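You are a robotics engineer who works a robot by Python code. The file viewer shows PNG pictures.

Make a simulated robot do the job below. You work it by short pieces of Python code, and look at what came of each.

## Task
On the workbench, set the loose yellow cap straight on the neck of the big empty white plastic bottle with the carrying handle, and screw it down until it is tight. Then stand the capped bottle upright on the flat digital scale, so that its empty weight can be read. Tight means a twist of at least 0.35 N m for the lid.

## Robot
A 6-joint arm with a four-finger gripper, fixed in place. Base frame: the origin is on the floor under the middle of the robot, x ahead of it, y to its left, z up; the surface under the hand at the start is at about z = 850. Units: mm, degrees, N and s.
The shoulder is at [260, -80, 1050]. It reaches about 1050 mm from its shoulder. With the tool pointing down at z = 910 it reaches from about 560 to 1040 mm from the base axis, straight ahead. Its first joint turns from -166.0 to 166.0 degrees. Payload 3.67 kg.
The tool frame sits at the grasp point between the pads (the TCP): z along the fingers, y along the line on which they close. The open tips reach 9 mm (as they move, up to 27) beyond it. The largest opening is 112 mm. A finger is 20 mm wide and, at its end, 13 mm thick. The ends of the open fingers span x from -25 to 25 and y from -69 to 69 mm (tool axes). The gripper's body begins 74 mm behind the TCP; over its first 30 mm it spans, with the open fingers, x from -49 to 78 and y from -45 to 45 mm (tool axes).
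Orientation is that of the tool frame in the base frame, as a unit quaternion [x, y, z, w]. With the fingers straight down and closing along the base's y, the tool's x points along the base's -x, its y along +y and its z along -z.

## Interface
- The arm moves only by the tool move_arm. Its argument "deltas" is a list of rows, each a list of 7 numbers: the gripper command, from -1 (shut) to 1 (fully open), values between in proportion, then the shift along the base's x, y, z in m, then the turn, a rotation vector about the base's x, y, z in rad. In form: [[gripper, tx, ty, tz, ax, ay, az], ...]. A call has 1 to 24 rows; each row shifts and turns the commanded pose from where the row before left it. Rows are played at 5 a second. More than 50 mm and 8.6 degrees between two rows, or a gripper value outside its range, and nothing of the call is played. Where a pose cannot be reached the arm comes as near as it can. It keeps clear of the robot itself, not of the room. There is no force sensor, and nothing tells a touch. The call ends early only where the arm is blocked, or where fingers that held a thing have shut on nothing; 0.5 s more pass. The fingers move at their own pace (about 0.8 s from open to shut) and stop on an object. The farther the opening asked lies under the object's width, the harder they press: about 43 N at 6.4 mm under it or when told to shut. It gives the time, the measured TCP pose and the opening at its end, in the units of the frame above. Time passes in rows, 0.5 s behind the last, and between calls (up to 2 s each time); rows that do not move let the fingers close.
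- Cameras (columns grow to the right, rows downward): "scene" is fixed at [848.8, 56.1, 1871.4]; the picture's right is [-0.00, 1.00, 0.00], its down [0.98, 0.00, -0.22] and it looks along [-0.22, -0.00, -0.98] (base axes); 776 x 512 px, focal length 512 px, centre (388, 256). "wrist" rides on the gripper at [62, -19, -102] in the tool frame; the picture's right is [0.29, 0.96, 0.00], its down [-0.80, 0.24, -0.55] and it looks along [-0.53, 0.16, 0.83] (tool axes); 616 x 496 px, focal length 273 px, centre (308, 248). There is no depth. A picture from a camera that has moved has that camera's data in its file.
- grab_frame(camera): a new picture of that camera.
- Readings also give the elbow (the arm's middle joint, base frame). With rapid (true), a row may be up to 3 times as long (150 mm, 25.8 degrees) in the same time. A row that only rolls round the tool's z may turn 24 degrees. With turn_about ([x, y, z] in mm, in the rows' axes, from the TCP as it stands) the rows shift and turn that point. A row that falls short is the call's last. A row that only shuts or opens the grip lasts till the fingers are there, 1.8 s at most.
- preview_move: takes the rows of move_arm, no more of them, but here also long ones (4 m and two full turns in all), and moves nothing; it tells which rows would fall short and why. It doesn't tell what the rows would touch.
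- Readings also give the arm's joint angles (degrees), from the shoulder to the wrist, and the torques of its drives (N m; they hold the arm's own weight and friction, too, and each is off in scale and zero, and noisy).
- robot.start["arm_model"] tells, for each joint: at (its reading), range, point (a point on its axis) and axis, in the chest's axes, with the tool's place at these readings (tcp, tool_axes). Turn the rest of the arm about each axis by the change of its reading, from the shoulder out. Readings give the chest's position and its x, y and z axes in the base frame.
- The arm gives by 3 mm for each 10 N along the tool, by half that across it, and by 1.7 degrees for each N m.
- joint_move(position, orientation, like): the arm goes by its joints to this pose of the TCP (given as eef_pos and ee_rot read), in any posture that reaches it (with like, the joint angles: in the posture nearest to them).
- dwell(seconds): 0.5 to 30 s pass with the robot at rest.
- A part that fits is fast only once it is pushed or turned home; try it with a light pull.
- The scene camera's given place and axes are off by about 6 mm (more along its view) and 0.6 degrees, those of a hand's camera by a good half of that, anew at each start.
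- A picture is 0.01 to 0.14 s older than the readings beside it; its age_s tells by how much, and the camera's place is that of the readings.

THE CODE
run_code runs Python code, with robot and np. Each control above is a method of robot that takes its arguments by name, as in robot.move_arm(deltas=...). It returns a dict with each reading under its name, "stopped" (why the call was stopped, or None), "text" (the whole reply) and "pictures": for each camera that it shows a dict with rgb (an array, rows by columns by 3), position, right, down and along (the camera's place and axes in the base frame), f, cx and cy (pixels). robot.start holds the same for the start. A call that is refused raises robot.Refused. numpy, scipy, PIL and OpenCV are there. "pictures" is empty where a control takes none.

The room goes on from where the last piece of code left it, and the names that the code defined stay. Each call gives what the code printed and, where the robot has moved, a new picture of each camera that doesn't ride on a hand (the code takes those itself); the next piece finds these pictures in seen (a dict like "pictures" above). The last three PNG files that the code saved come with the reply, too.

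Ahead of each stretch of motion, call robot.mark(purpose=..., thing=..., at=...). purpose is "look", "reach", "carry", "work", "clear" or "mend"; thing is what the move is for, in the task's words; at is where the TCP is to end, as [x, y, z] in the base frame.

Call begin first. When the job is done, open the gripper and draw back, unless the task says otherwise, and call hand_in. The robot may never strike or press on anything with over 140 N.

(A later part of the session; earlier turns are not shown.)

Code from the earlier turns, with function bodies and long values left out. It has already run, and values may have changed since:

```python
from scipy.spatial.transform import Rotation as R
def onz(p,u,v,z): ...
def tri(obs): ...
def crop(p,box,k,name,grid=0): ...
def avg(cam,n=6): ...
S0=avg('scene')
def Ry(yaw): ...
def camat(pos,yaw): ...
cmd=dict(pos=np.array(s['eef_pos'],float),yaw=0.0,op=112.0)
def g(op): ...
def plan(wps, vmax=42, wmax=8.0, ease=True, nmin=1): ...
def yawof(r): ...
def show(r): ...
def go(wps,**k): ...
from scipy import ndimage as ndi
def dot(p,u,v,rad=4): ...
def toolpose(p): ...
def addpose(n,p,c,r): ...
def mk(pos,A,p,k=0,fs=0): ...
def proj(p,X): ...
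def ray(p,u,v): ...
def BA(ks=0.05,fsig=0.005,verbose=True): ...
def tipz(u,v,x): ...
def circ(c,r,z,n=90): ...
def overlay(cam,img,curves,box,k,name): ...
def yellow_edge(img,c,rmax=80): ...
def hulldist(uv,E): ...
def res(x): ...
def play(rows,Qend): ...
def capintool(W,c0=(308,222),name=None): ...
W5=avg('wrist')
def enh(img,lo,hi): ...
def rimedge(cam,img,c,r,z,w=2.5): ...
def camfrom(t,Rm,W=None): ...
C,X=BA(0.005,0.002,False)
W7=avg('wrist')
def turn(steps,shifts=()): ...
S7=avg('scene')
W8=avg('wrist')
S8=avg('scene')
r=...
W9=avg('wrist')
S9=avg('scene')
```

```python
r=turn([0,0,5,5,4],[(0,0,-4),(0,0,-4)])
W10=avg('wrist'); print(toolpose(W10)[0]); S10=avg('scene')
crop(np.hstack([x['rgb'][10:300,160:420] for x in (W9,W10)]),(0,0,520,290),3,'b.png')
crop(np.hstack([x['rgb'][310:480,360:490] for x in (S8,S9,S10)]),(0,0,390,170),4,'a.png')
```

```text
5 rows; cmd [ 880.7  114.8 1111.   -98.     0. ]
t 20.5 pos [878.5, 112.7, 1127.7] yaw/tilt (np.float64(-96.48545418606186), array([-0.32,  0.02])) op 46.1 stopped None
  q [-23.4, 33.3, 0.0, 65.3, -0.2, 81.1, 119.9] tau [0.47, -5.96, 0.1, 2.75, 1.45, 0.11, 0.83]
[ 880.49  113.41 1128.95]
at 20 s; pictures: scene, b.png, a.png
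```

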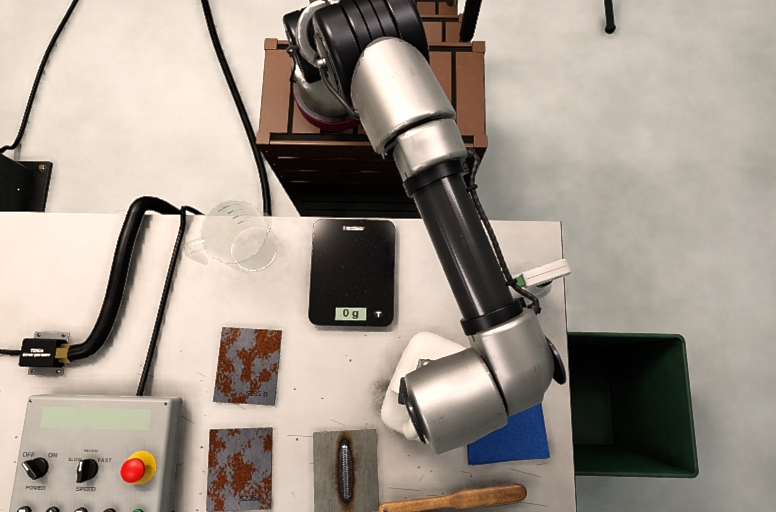

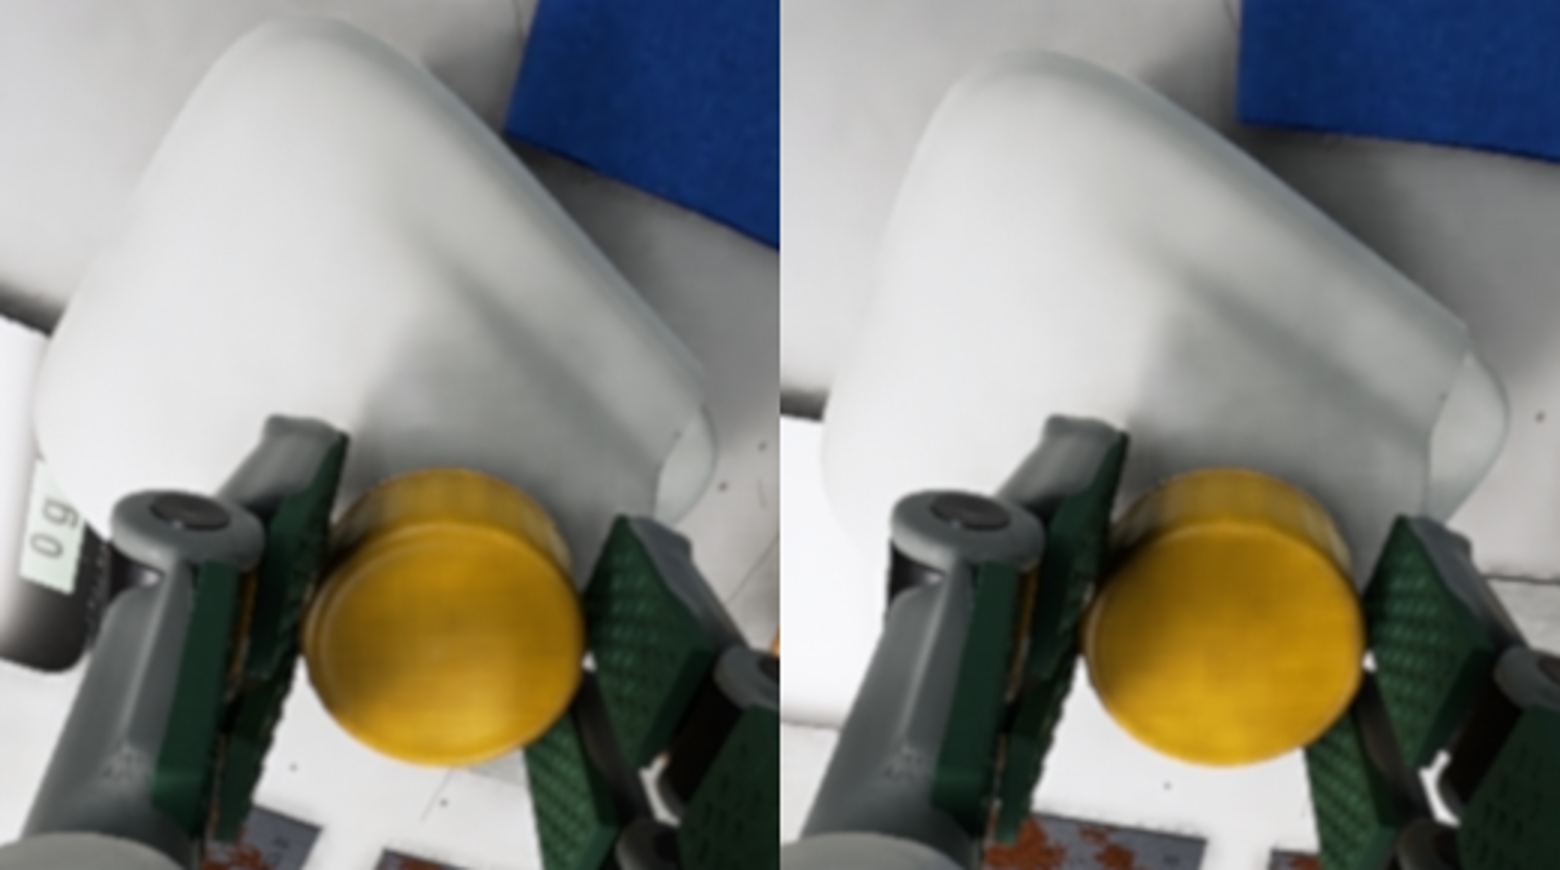

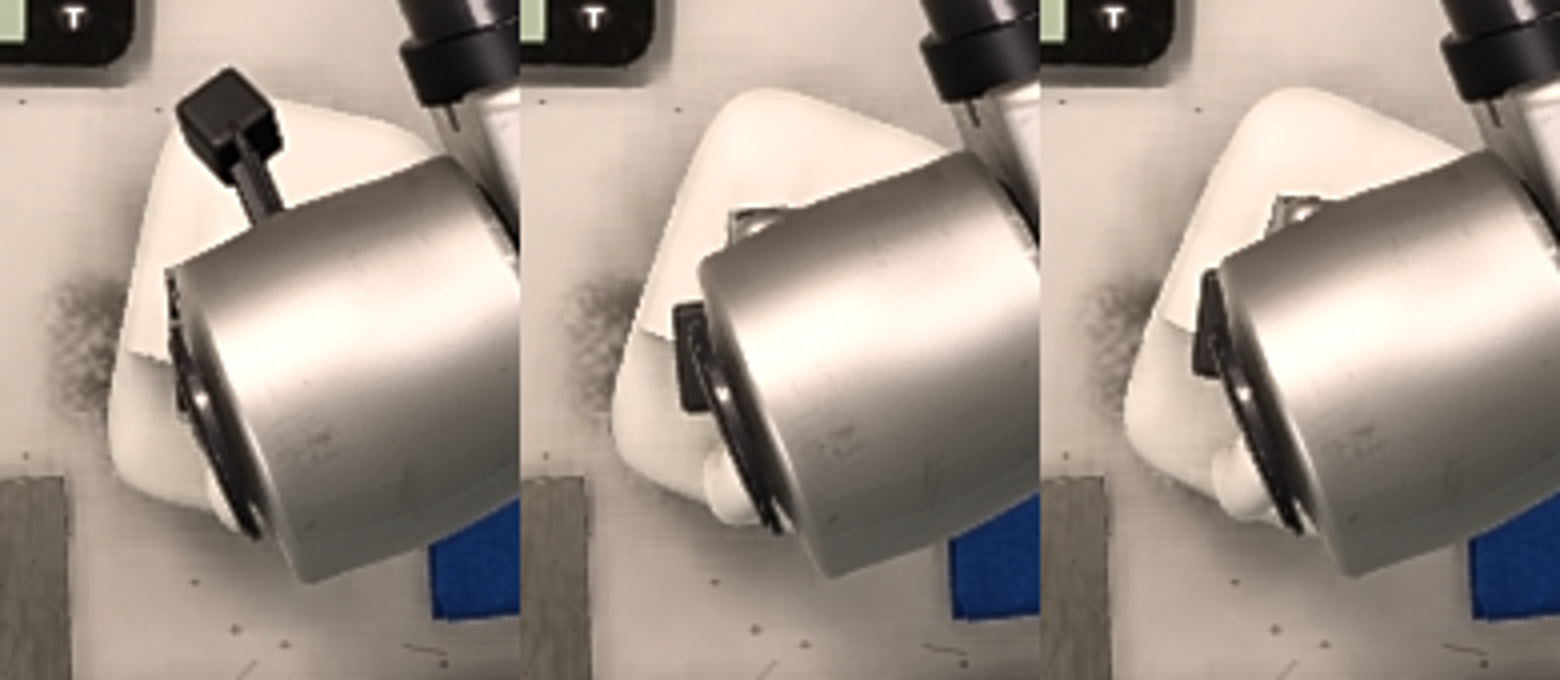

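```python
CS=C['S0']
def edge_line(img,p0,p1,w=3,sign=1):
    gi=img.astype(float).mean(2); p0=np.array(p0,float);p1=np.array(p1,float); d=(p1-p0)/np.linalg.norm(p1-p0); n=np.array([d[1],-d[0]]); out=[]
    for a in np.linspace(0,1,25):
        q=p0+a*(p1-p0); t=np.arange(-w,w,.1); pr=ndi.map_coordinates(gi,[q[1]+t*n[1]-.5,q[0]+t*n[0]-.5],order=3); out.append(q+t[np.argmax(np.abs(np.gradient(pr)))]*n)
    return np.array(out)
def wl(img,p0,p1,z,c=(880,113.3)):
    P=np.array([onz(CS,u,v,z)[:2] for u,v in edge_line(img,p0,p1)]); m=P.mean(0); d=np.linalg.svd(P-m)[2][0]
    if d@(P[-1]-P[0])<0:d=-d
    return 'mid',m,'dir',round(np.degrees(np.arctan2(d[1],d[0])),1),'dist',round(float(np.array([-d[1],d[0]])@(m-c)),1)
print('left0',wl(S0['rgb'],(398.3,354),(391,394),1045)); print('right0',wl(S0['rgb'],(468.3,383),(465,408),1045)); print('front0',wl(S0['rgb'],(424,333.7),(452,339),1045))
print('rear0',wl(S0['rgb'],(401,435),(411,437.3),980),wl(S0['rgb'],(428,441.3),(436,442.3),980))
print('left10',wl(S10['rgb'],(360+(1225-1040)/4,310+150/4),(360+(1160-1040)/4,310+305/4),1045))
print('front10',wl(S10['rgb'],(360+(1345-1040)/4,310+100/4),(360+(1440-1040)/4,310+146/4),1045))
for nm,a,b in [('near',(325,219),(385,219.7)),('far',(322,325.3),(380,326.5)),('left',(312,238),(308.5,310)),('right',(395.3,235),(393.7,310))]: print(nm,wl(S0['rgb'],a,b,866.5))
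def rect(c,yaw,a,b,z,rr=28):
    P=[]
    for sx,sy,a0 in((1,1,0),(-1,1,90),(-1,-1,180),(1,-1,270)):
        for t in np.radians(np.linspace(a0,a0+90,10)): P.append((sx*(a-rr)+rr*np.cos(t),sy*(b-rr)+rr*np.sin(t),0))
    P=np.array(P+[P[0]]); P=np.concatenate([np.linspace(P[i],P[i+1],max(2,int(np.linalg.norm(P[i+1]-P[i])/4))) for i in range(len(P)-1)])
    return R.from_euler('z',yaw,degrees=True).apply(P)+[c[0],c[1],z]
overlay(CS,S0['rgb'],[(rect((880,113),-10,85,59,1045),'red'),(rect((880,113),-10,85,59,980),'blue'),(rect((641,-29),0,85,59,867),'lime')],(290,200,490,460),5,'a.png')
overlay(C['W5'],W5['rgb'],[(rect((880,113),-10,85,59,1045),'red'),(rect((880,113),-10,85,59,980),'blue'),(rect((880,113),-10,85,59,860),'lime')],(80,0,330,250),4,'b.png')
```

```text
left0 ('mid', array([855.87,  57.43]), 'dir', np.float64(-10.3), 'dist', -59.3)
right0 ('mid', array([886.67, 172.57]), 'dir', np.float64(-9.4), 'dist', 59.6)
front0 ('mid', array([795.76, 127.62]), 'dir', np.float64(80.3), 'dist', 85.4)
rear0 ('mid', array([957.24,  80.05]), 'dir', np.float64(79.5), 'dist', -82.0) ('mid', array([965.11, 123.39]), 'dir', np.float64(86.2), 'dist', -84.3)
left10 ('mid', array([844.44,  62.99]), 'dir', np.float64(-23.3), 'dist', -60.3)
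front10 ('mid', array([801.01, 144.53]), 'dir', np.float64(67.9), 'dist', 84.9)
near ('mid', array([546.85, -27.47]), 'dir', np.float64(90.1), 'dist', 333.5)
far ('mid', array([767.89, -27.64]), 'dir', np.float64(90.1), 'dist', 112.4)
left ('mid', array([ 664.96, -112.91]), 'dir', np.float64(0.2), 'dist', -225.6)
right ('mid', array([658.51,  55.98]), 'dir', np.float64(0.1), 'dist', -56.9)
at 20 s; pictures: a.png, b.png
```

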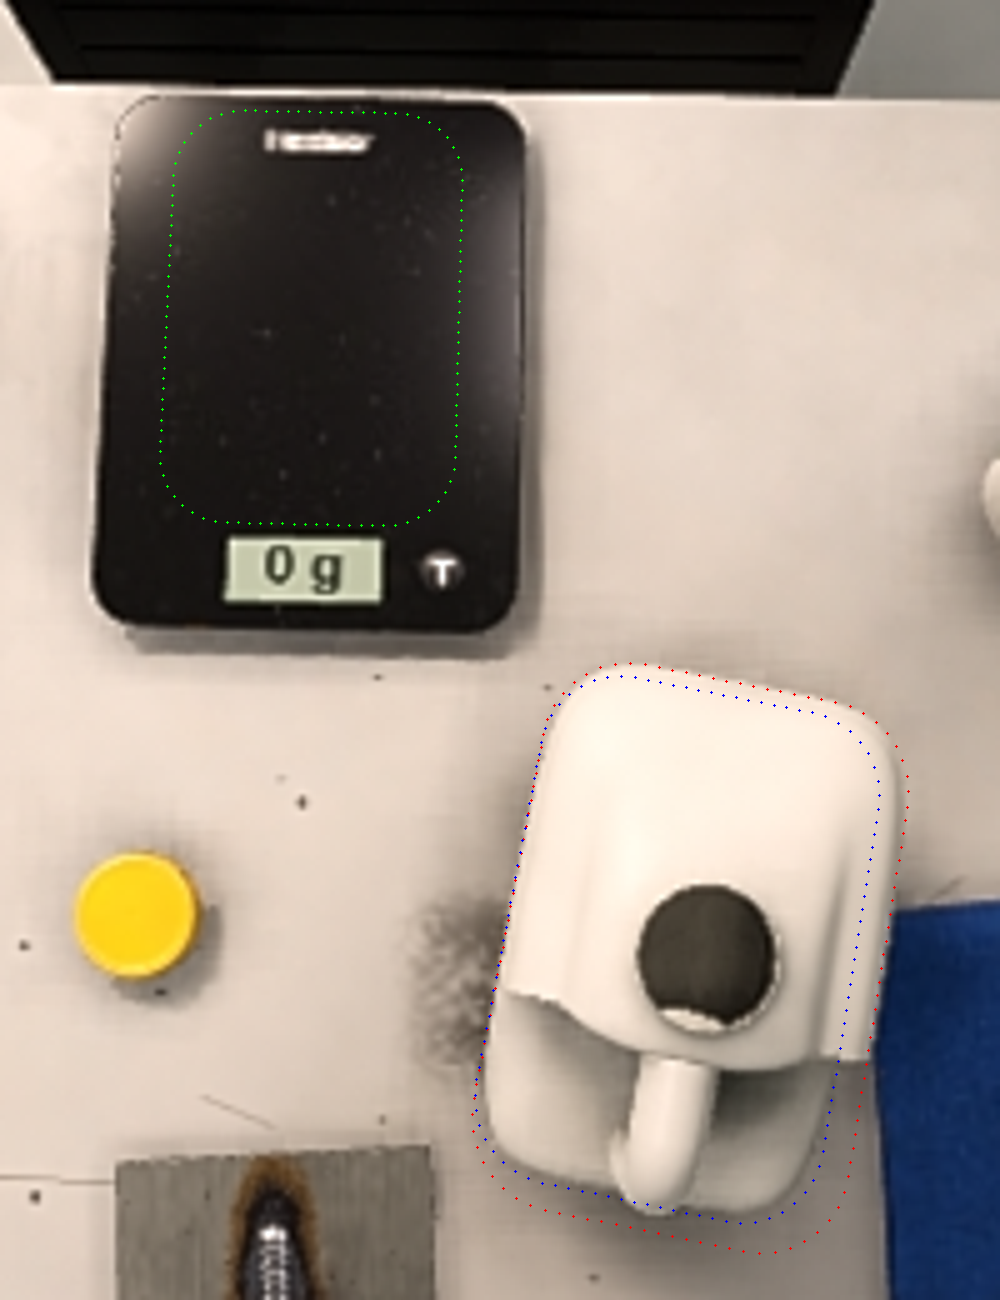

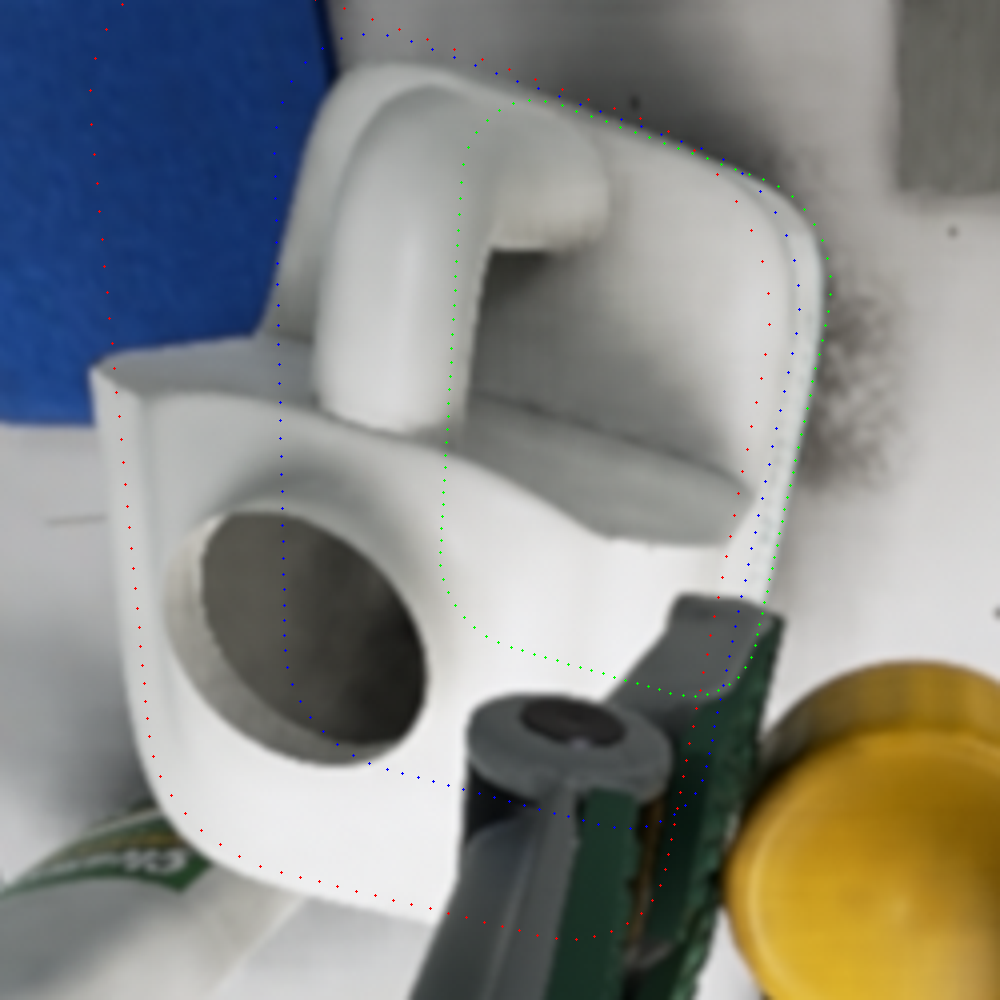

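```python
robot.mark(purpose='carry',thing='capped white bottle, to the digital scale',at=[641,-28.5,1147])
rows,Q=plan([(880.7,114.8,1155,-98,0),(845,93,1198,-94,0),(690,0,1198,-77,0),(642,-28.5,1163,-73.5,0)],vmax=28)
print(Q); print(robot.preview_move(deltas=rows)['text'])
r=play(rows,Q[-1])
W11=avg('wrist'); print(toolpose(W11)[0]); S11=avg('scene')
crop(W11,(0,0,616,496),2,'b.png')
overlay(CS,S11['rgb'],[(rect((641,-28.5),0,85,59,885),'lime'),(rect((641,-28.5),0,85,59,1010),'blue')],(280,180,440,350),7,'a.png')
crop(np.hstack([x['rgb'][10:300,160:420] for x in (W10,W11)]),(0,0,520,290),3,'c.png')
```

```text
[[ 880.7   114.8  1111.    -98.      0.  ]
 [ 880.7   114.8  1127.44  -98.      0.  ]
 [ 880.7   114.8  1153.83  -98.      0.  ]
 [ 870.66  108.66 1179.38  -96.87    0.  ]
 [ 849.59   95.79 1197.16  -94.51    0.  ]
 [ 829.59   83.67 1198.    -92.25    0.  ]
 [ 807.09   70.1  1198.    -89.62    0.  ]
 [ 782.71   55.45 1198.    -86.76    0.  ]
 [ 757.42   40.28 1198.    -83.86    0.  ]
 [ 732.2    25.19 1198.    -81.09    0.  ]
 [ 708.02   10.75 1198.    -78.63    0.  ]
 [ 685.84   -2.48 1197.61  -76.66    0.  ]
 [ 665.35  -14.66 1186.08  -75.06    0.  ]
 [ 649.68  -23.96 1170.74  -73.98    0.  ]
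 [ 642.    -28.5  1163.    -73.5     0.  ]]
every row is in reach
14 rows; cmd [ 642.   -28.5 1163.   -73.5    0. ]
t 24.4 pos [640.8, -30.2, 1163.9] yaw/tilt (np.float64(-73.32767911540215), array([-0.28,  0.21])) op 46.1 stopped None
  q [-18.2, -4.7, 0.0, 112.1, -0.2, 72.3, 91.6] tau [0.52, -12.05, 0.06, -14.34, -1.28, -0.04, -0.05]
[ 641.57  -28.6  1164.78]
at 24 s; pictures: scene, b.png, a.png, c.png
```

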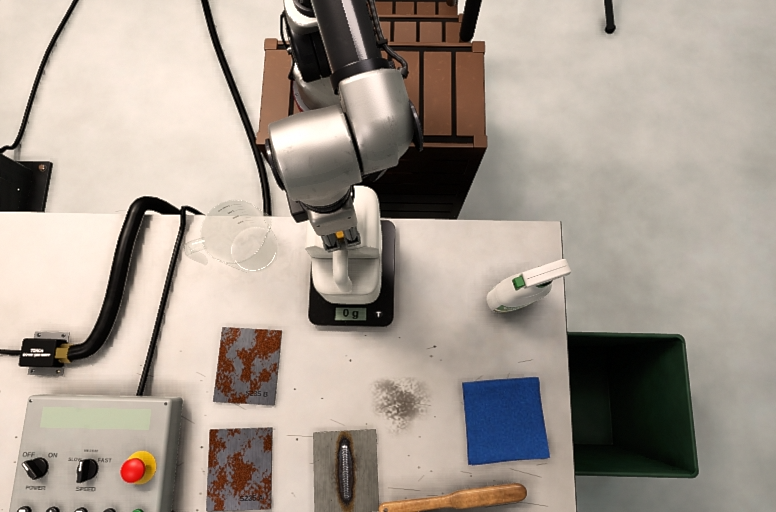

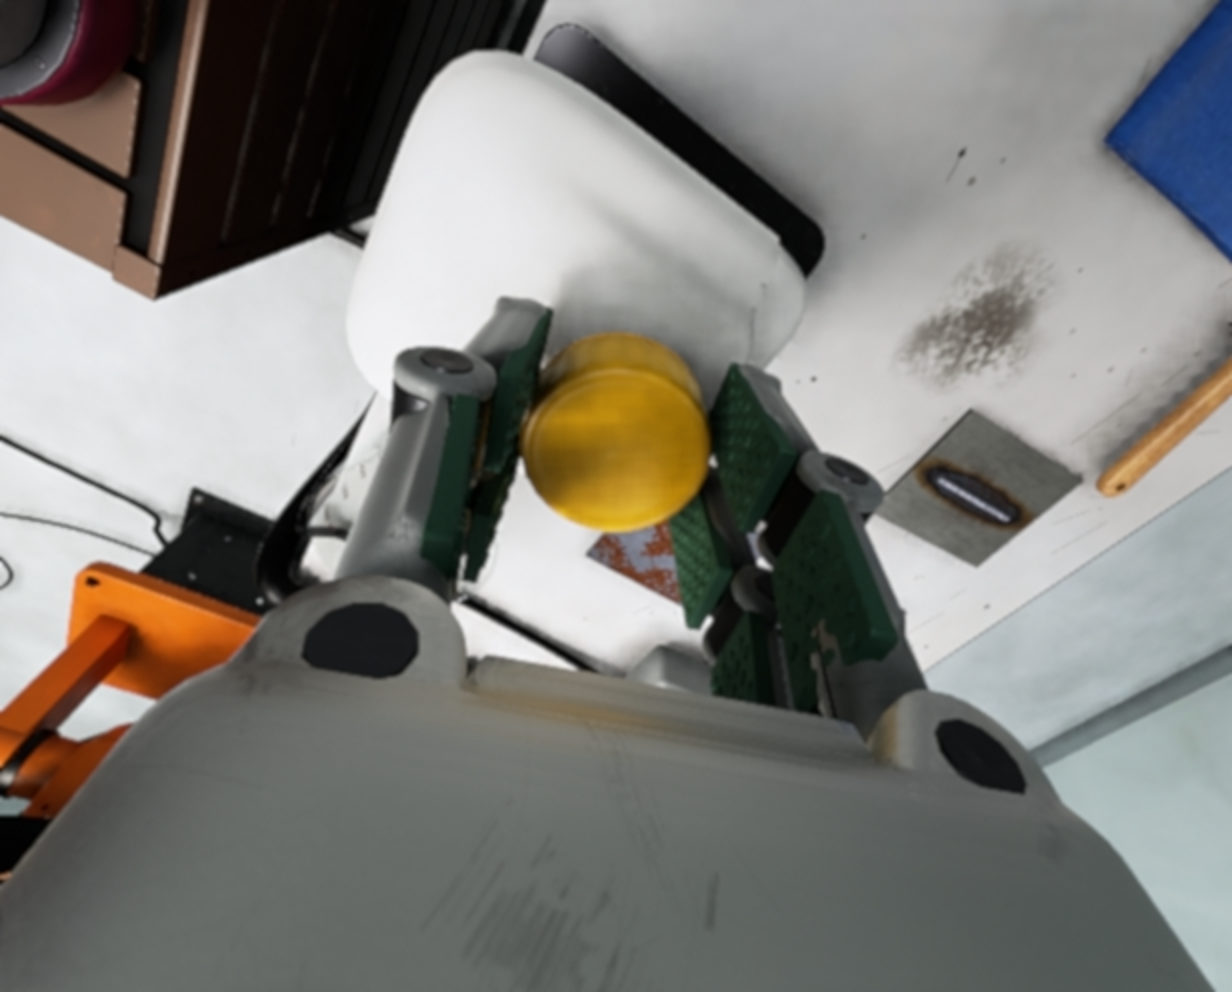

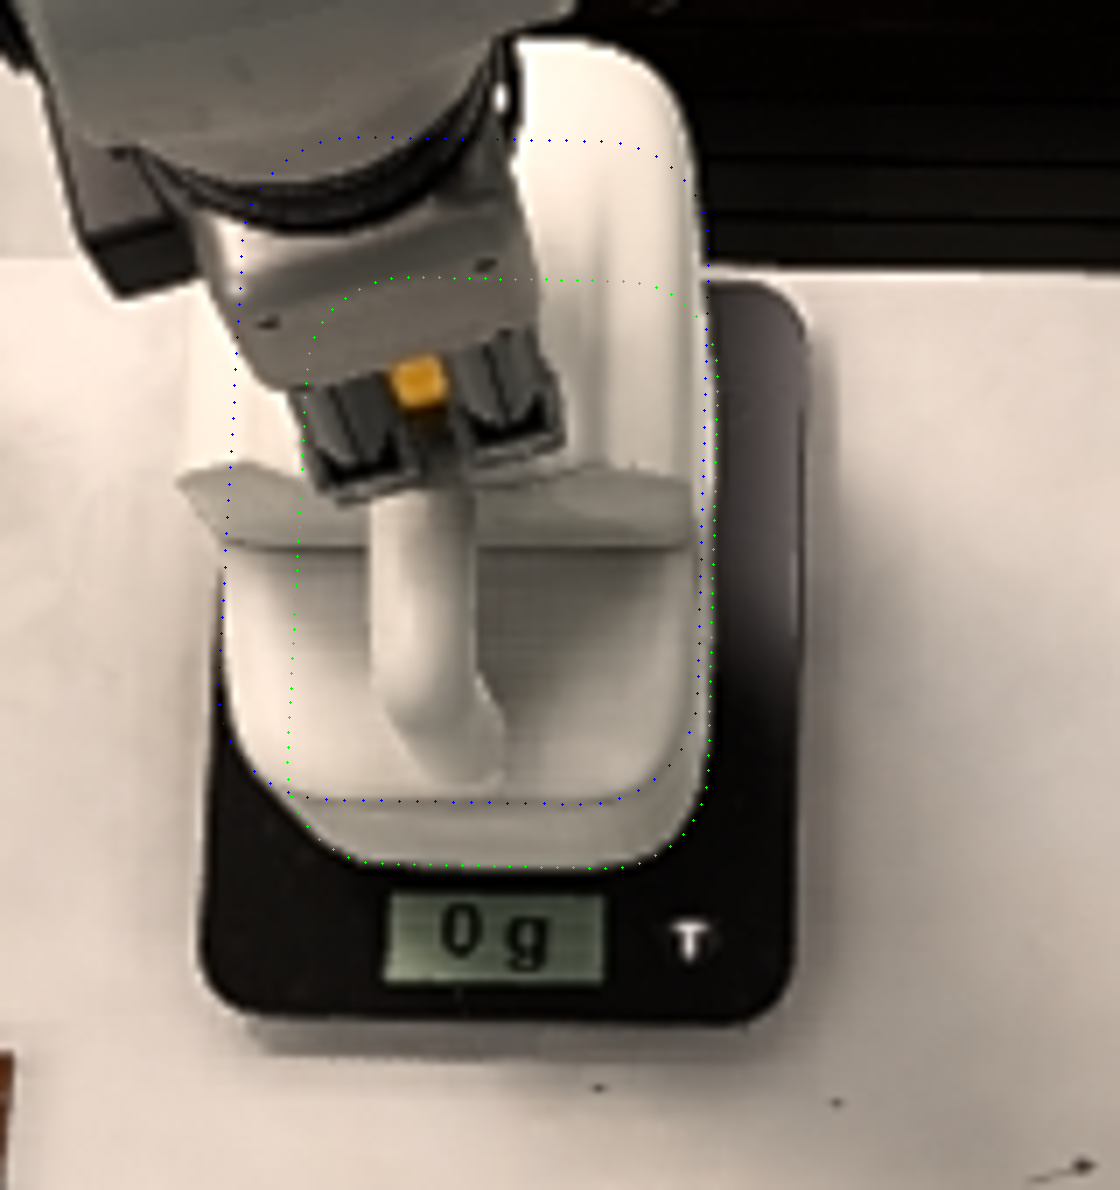

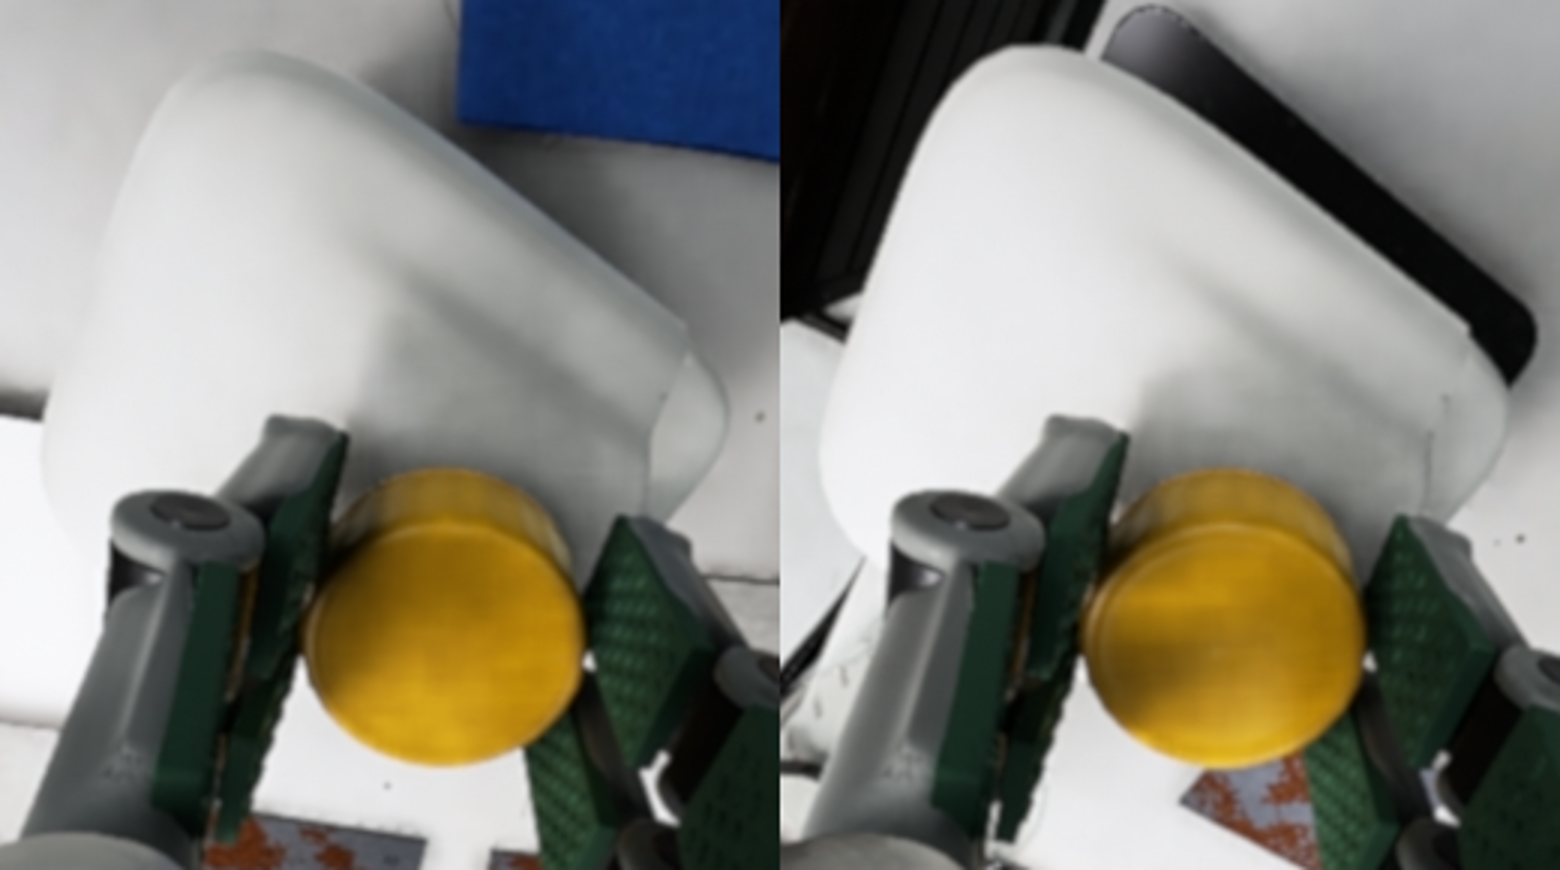

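```python
r=go([(641,-28.3,1144.8,-73.5,0)],vmax=7)
S12=avg('scene'); crop(S12,(280,180,440,350),6,'a.png')
```

```text
4 rows; cmd [ 641.   -28.3 1144.8  -73.5    0. ]
t 25.3 pos [640.5, -29.3, 1145.3] yaw/tilt (np.float64(-73.41919875224197), array([-0.32, -0.05])) op 46.1 stopped None
  q [-18.1, -4.4, 0.0, 114.5, -0.2, 69.6, 91.6] tau [-0.33, -11.78, -0.2, -13.7, -1.19, -0.11, 0.04]
at 25 s; pictures: scene, a.png
```

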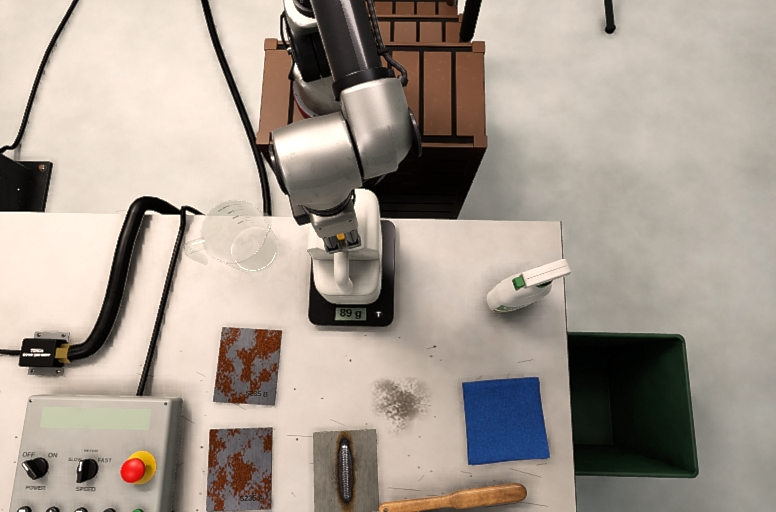

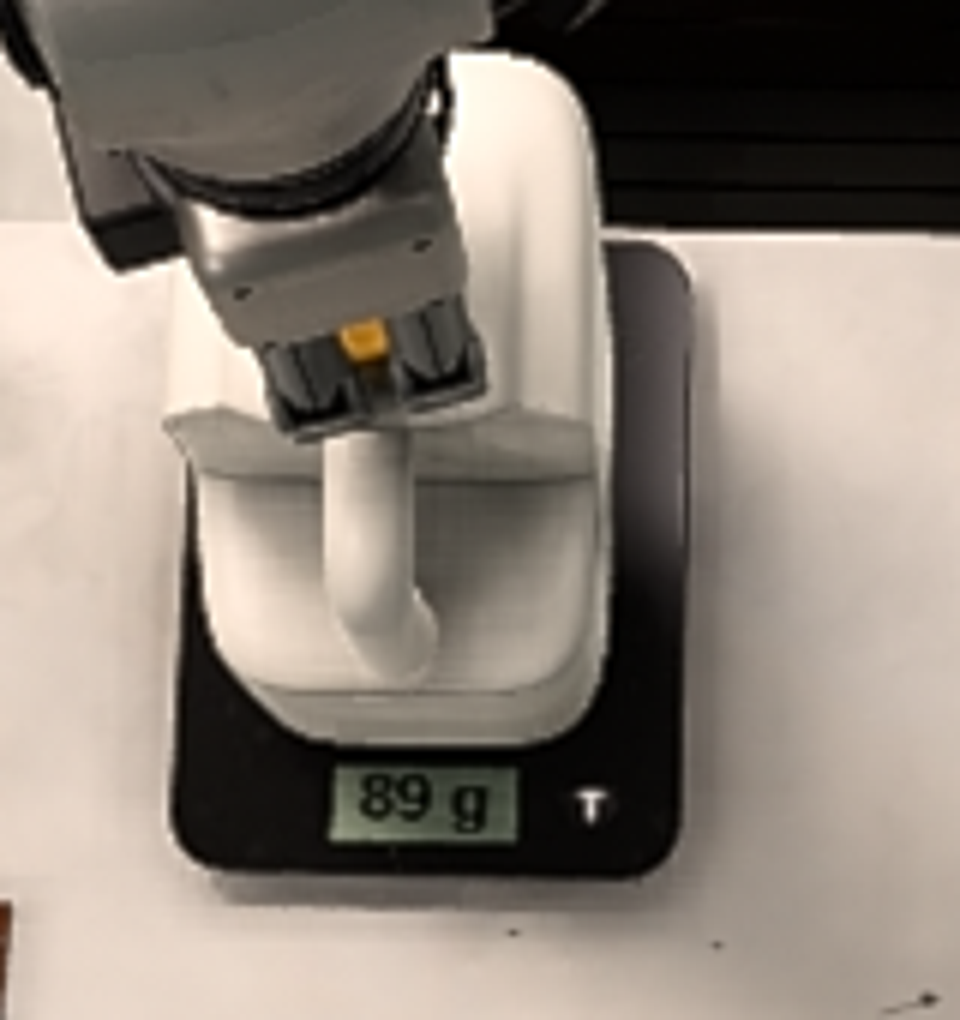

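```python
robot.mark(purpose='clear',thing='capped white bottle on the scale',at=[615,75,1285])
cmd['op']=112.0
rows,Q=plan([(641,-28.3,1190,-73.5,112),(615,75,1285,-73.5,112)],vmax=35)
rows=[[1,0,0,0,0,0,0]]+rows
print(robot.preview_move(deltas=rows)['text'])
r=play(rows,Q[-1])
S13=avg('scene'); W13=avg('wrist')
overlay(CS,S13['rgb'],[(rect((641,-28.5),0,85,59,868),'lime'),(circ((641,-28.5),23.4,1133),'red')],(280,170,440,350),6,'a.png')
crop(W13,(0,0,616,496),2,'b.png')
d=np.dstack([S0['rgb'].mean(2),S13['rgb'].mean(2),S13['rgb'].mean(2)]).astype(np.uint8); crop(d,(0,170,776,512),2,'c.png')
```

```text
every row is in reach
8 rows; cmd [ 615.    75.  1285.   -73.5  112. ]
t 28.3 pos [614.6, 72.9, 1287.5] yaw/tilt (np.float64(-73.32741544346632), array([-0.25,  0.04])) op 111.9 stopped None
  q [-34.1, -4.9, 0.0, 93.6, -0.3, 91.2, 107.4] tau [0.92, -10.71, 0.09, -13.02, -1.24, 0.02, -0.05]
at 28 s; pictures: scene, a.png, b.png, c.png
```

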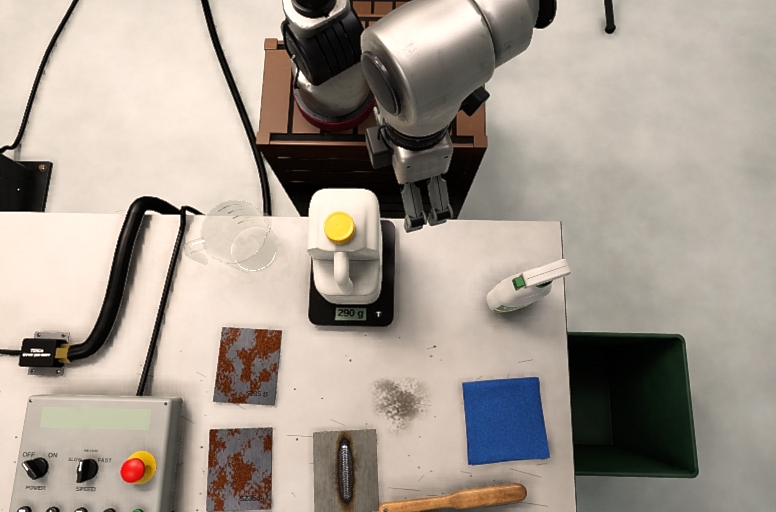

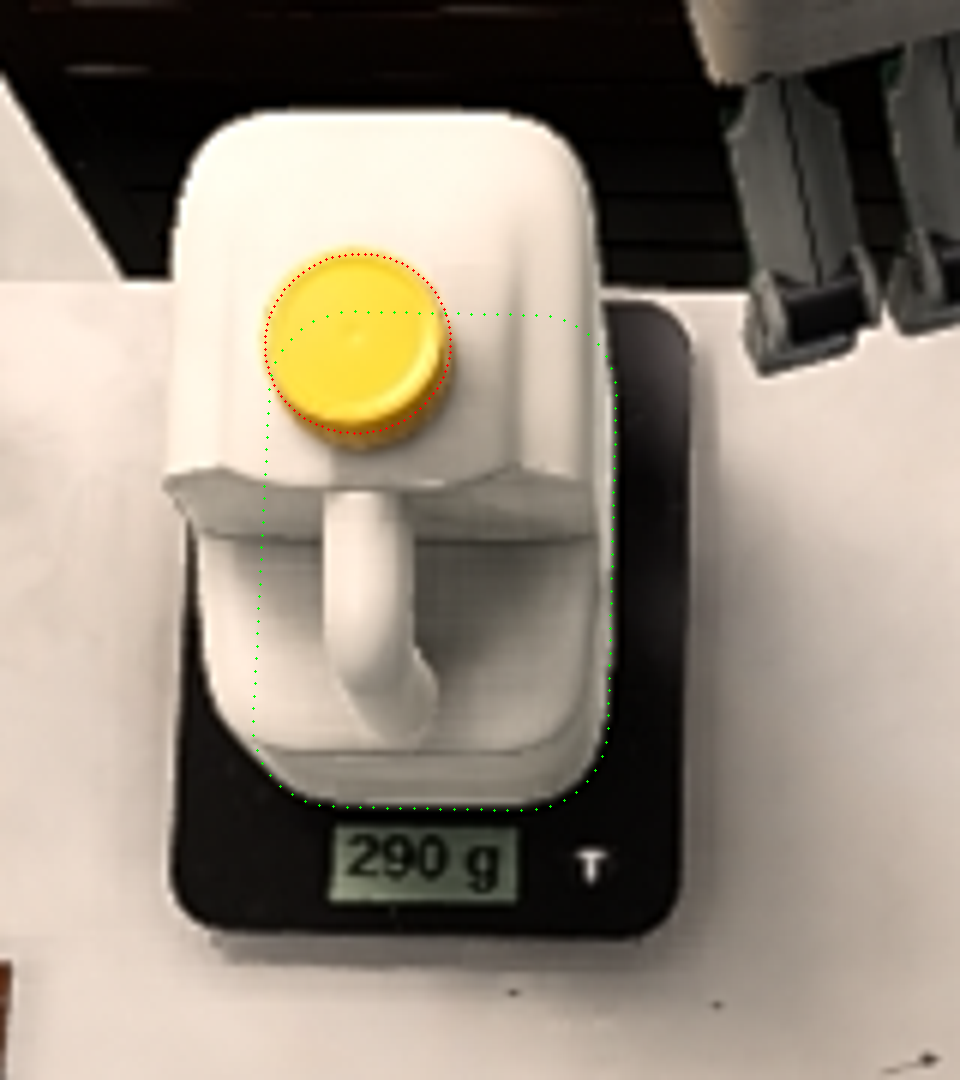

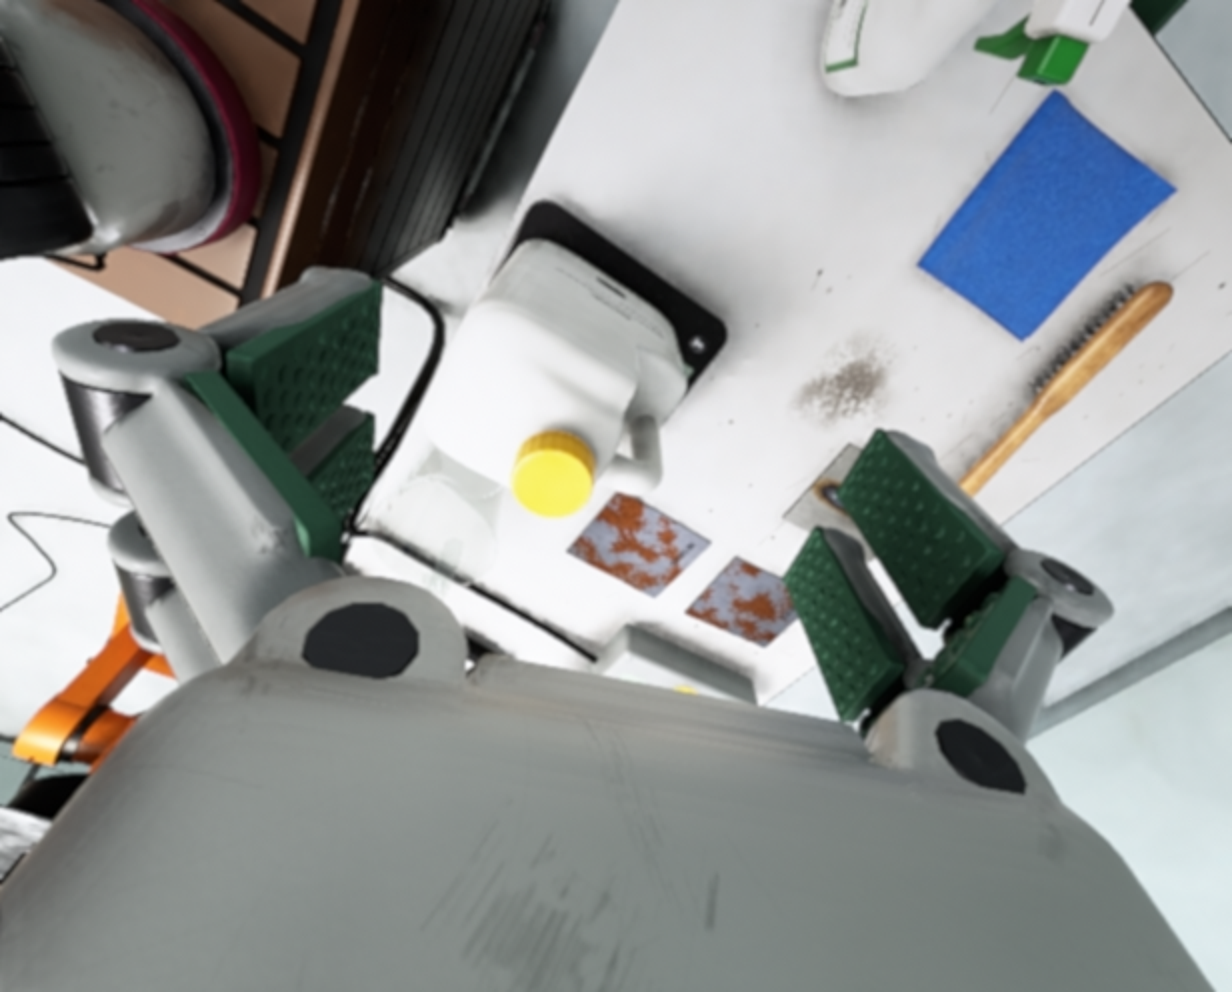

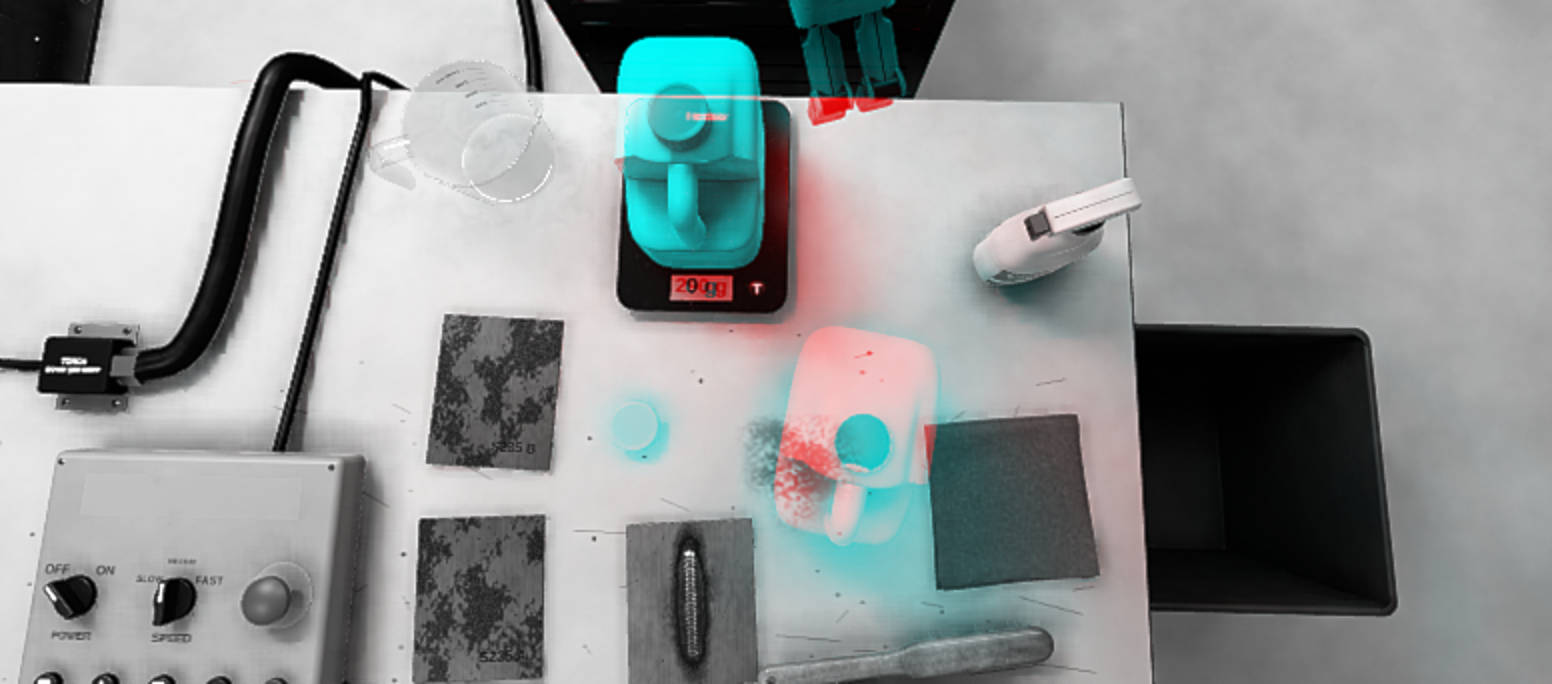

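Request:
hand_in()

```text
Handed in.
```

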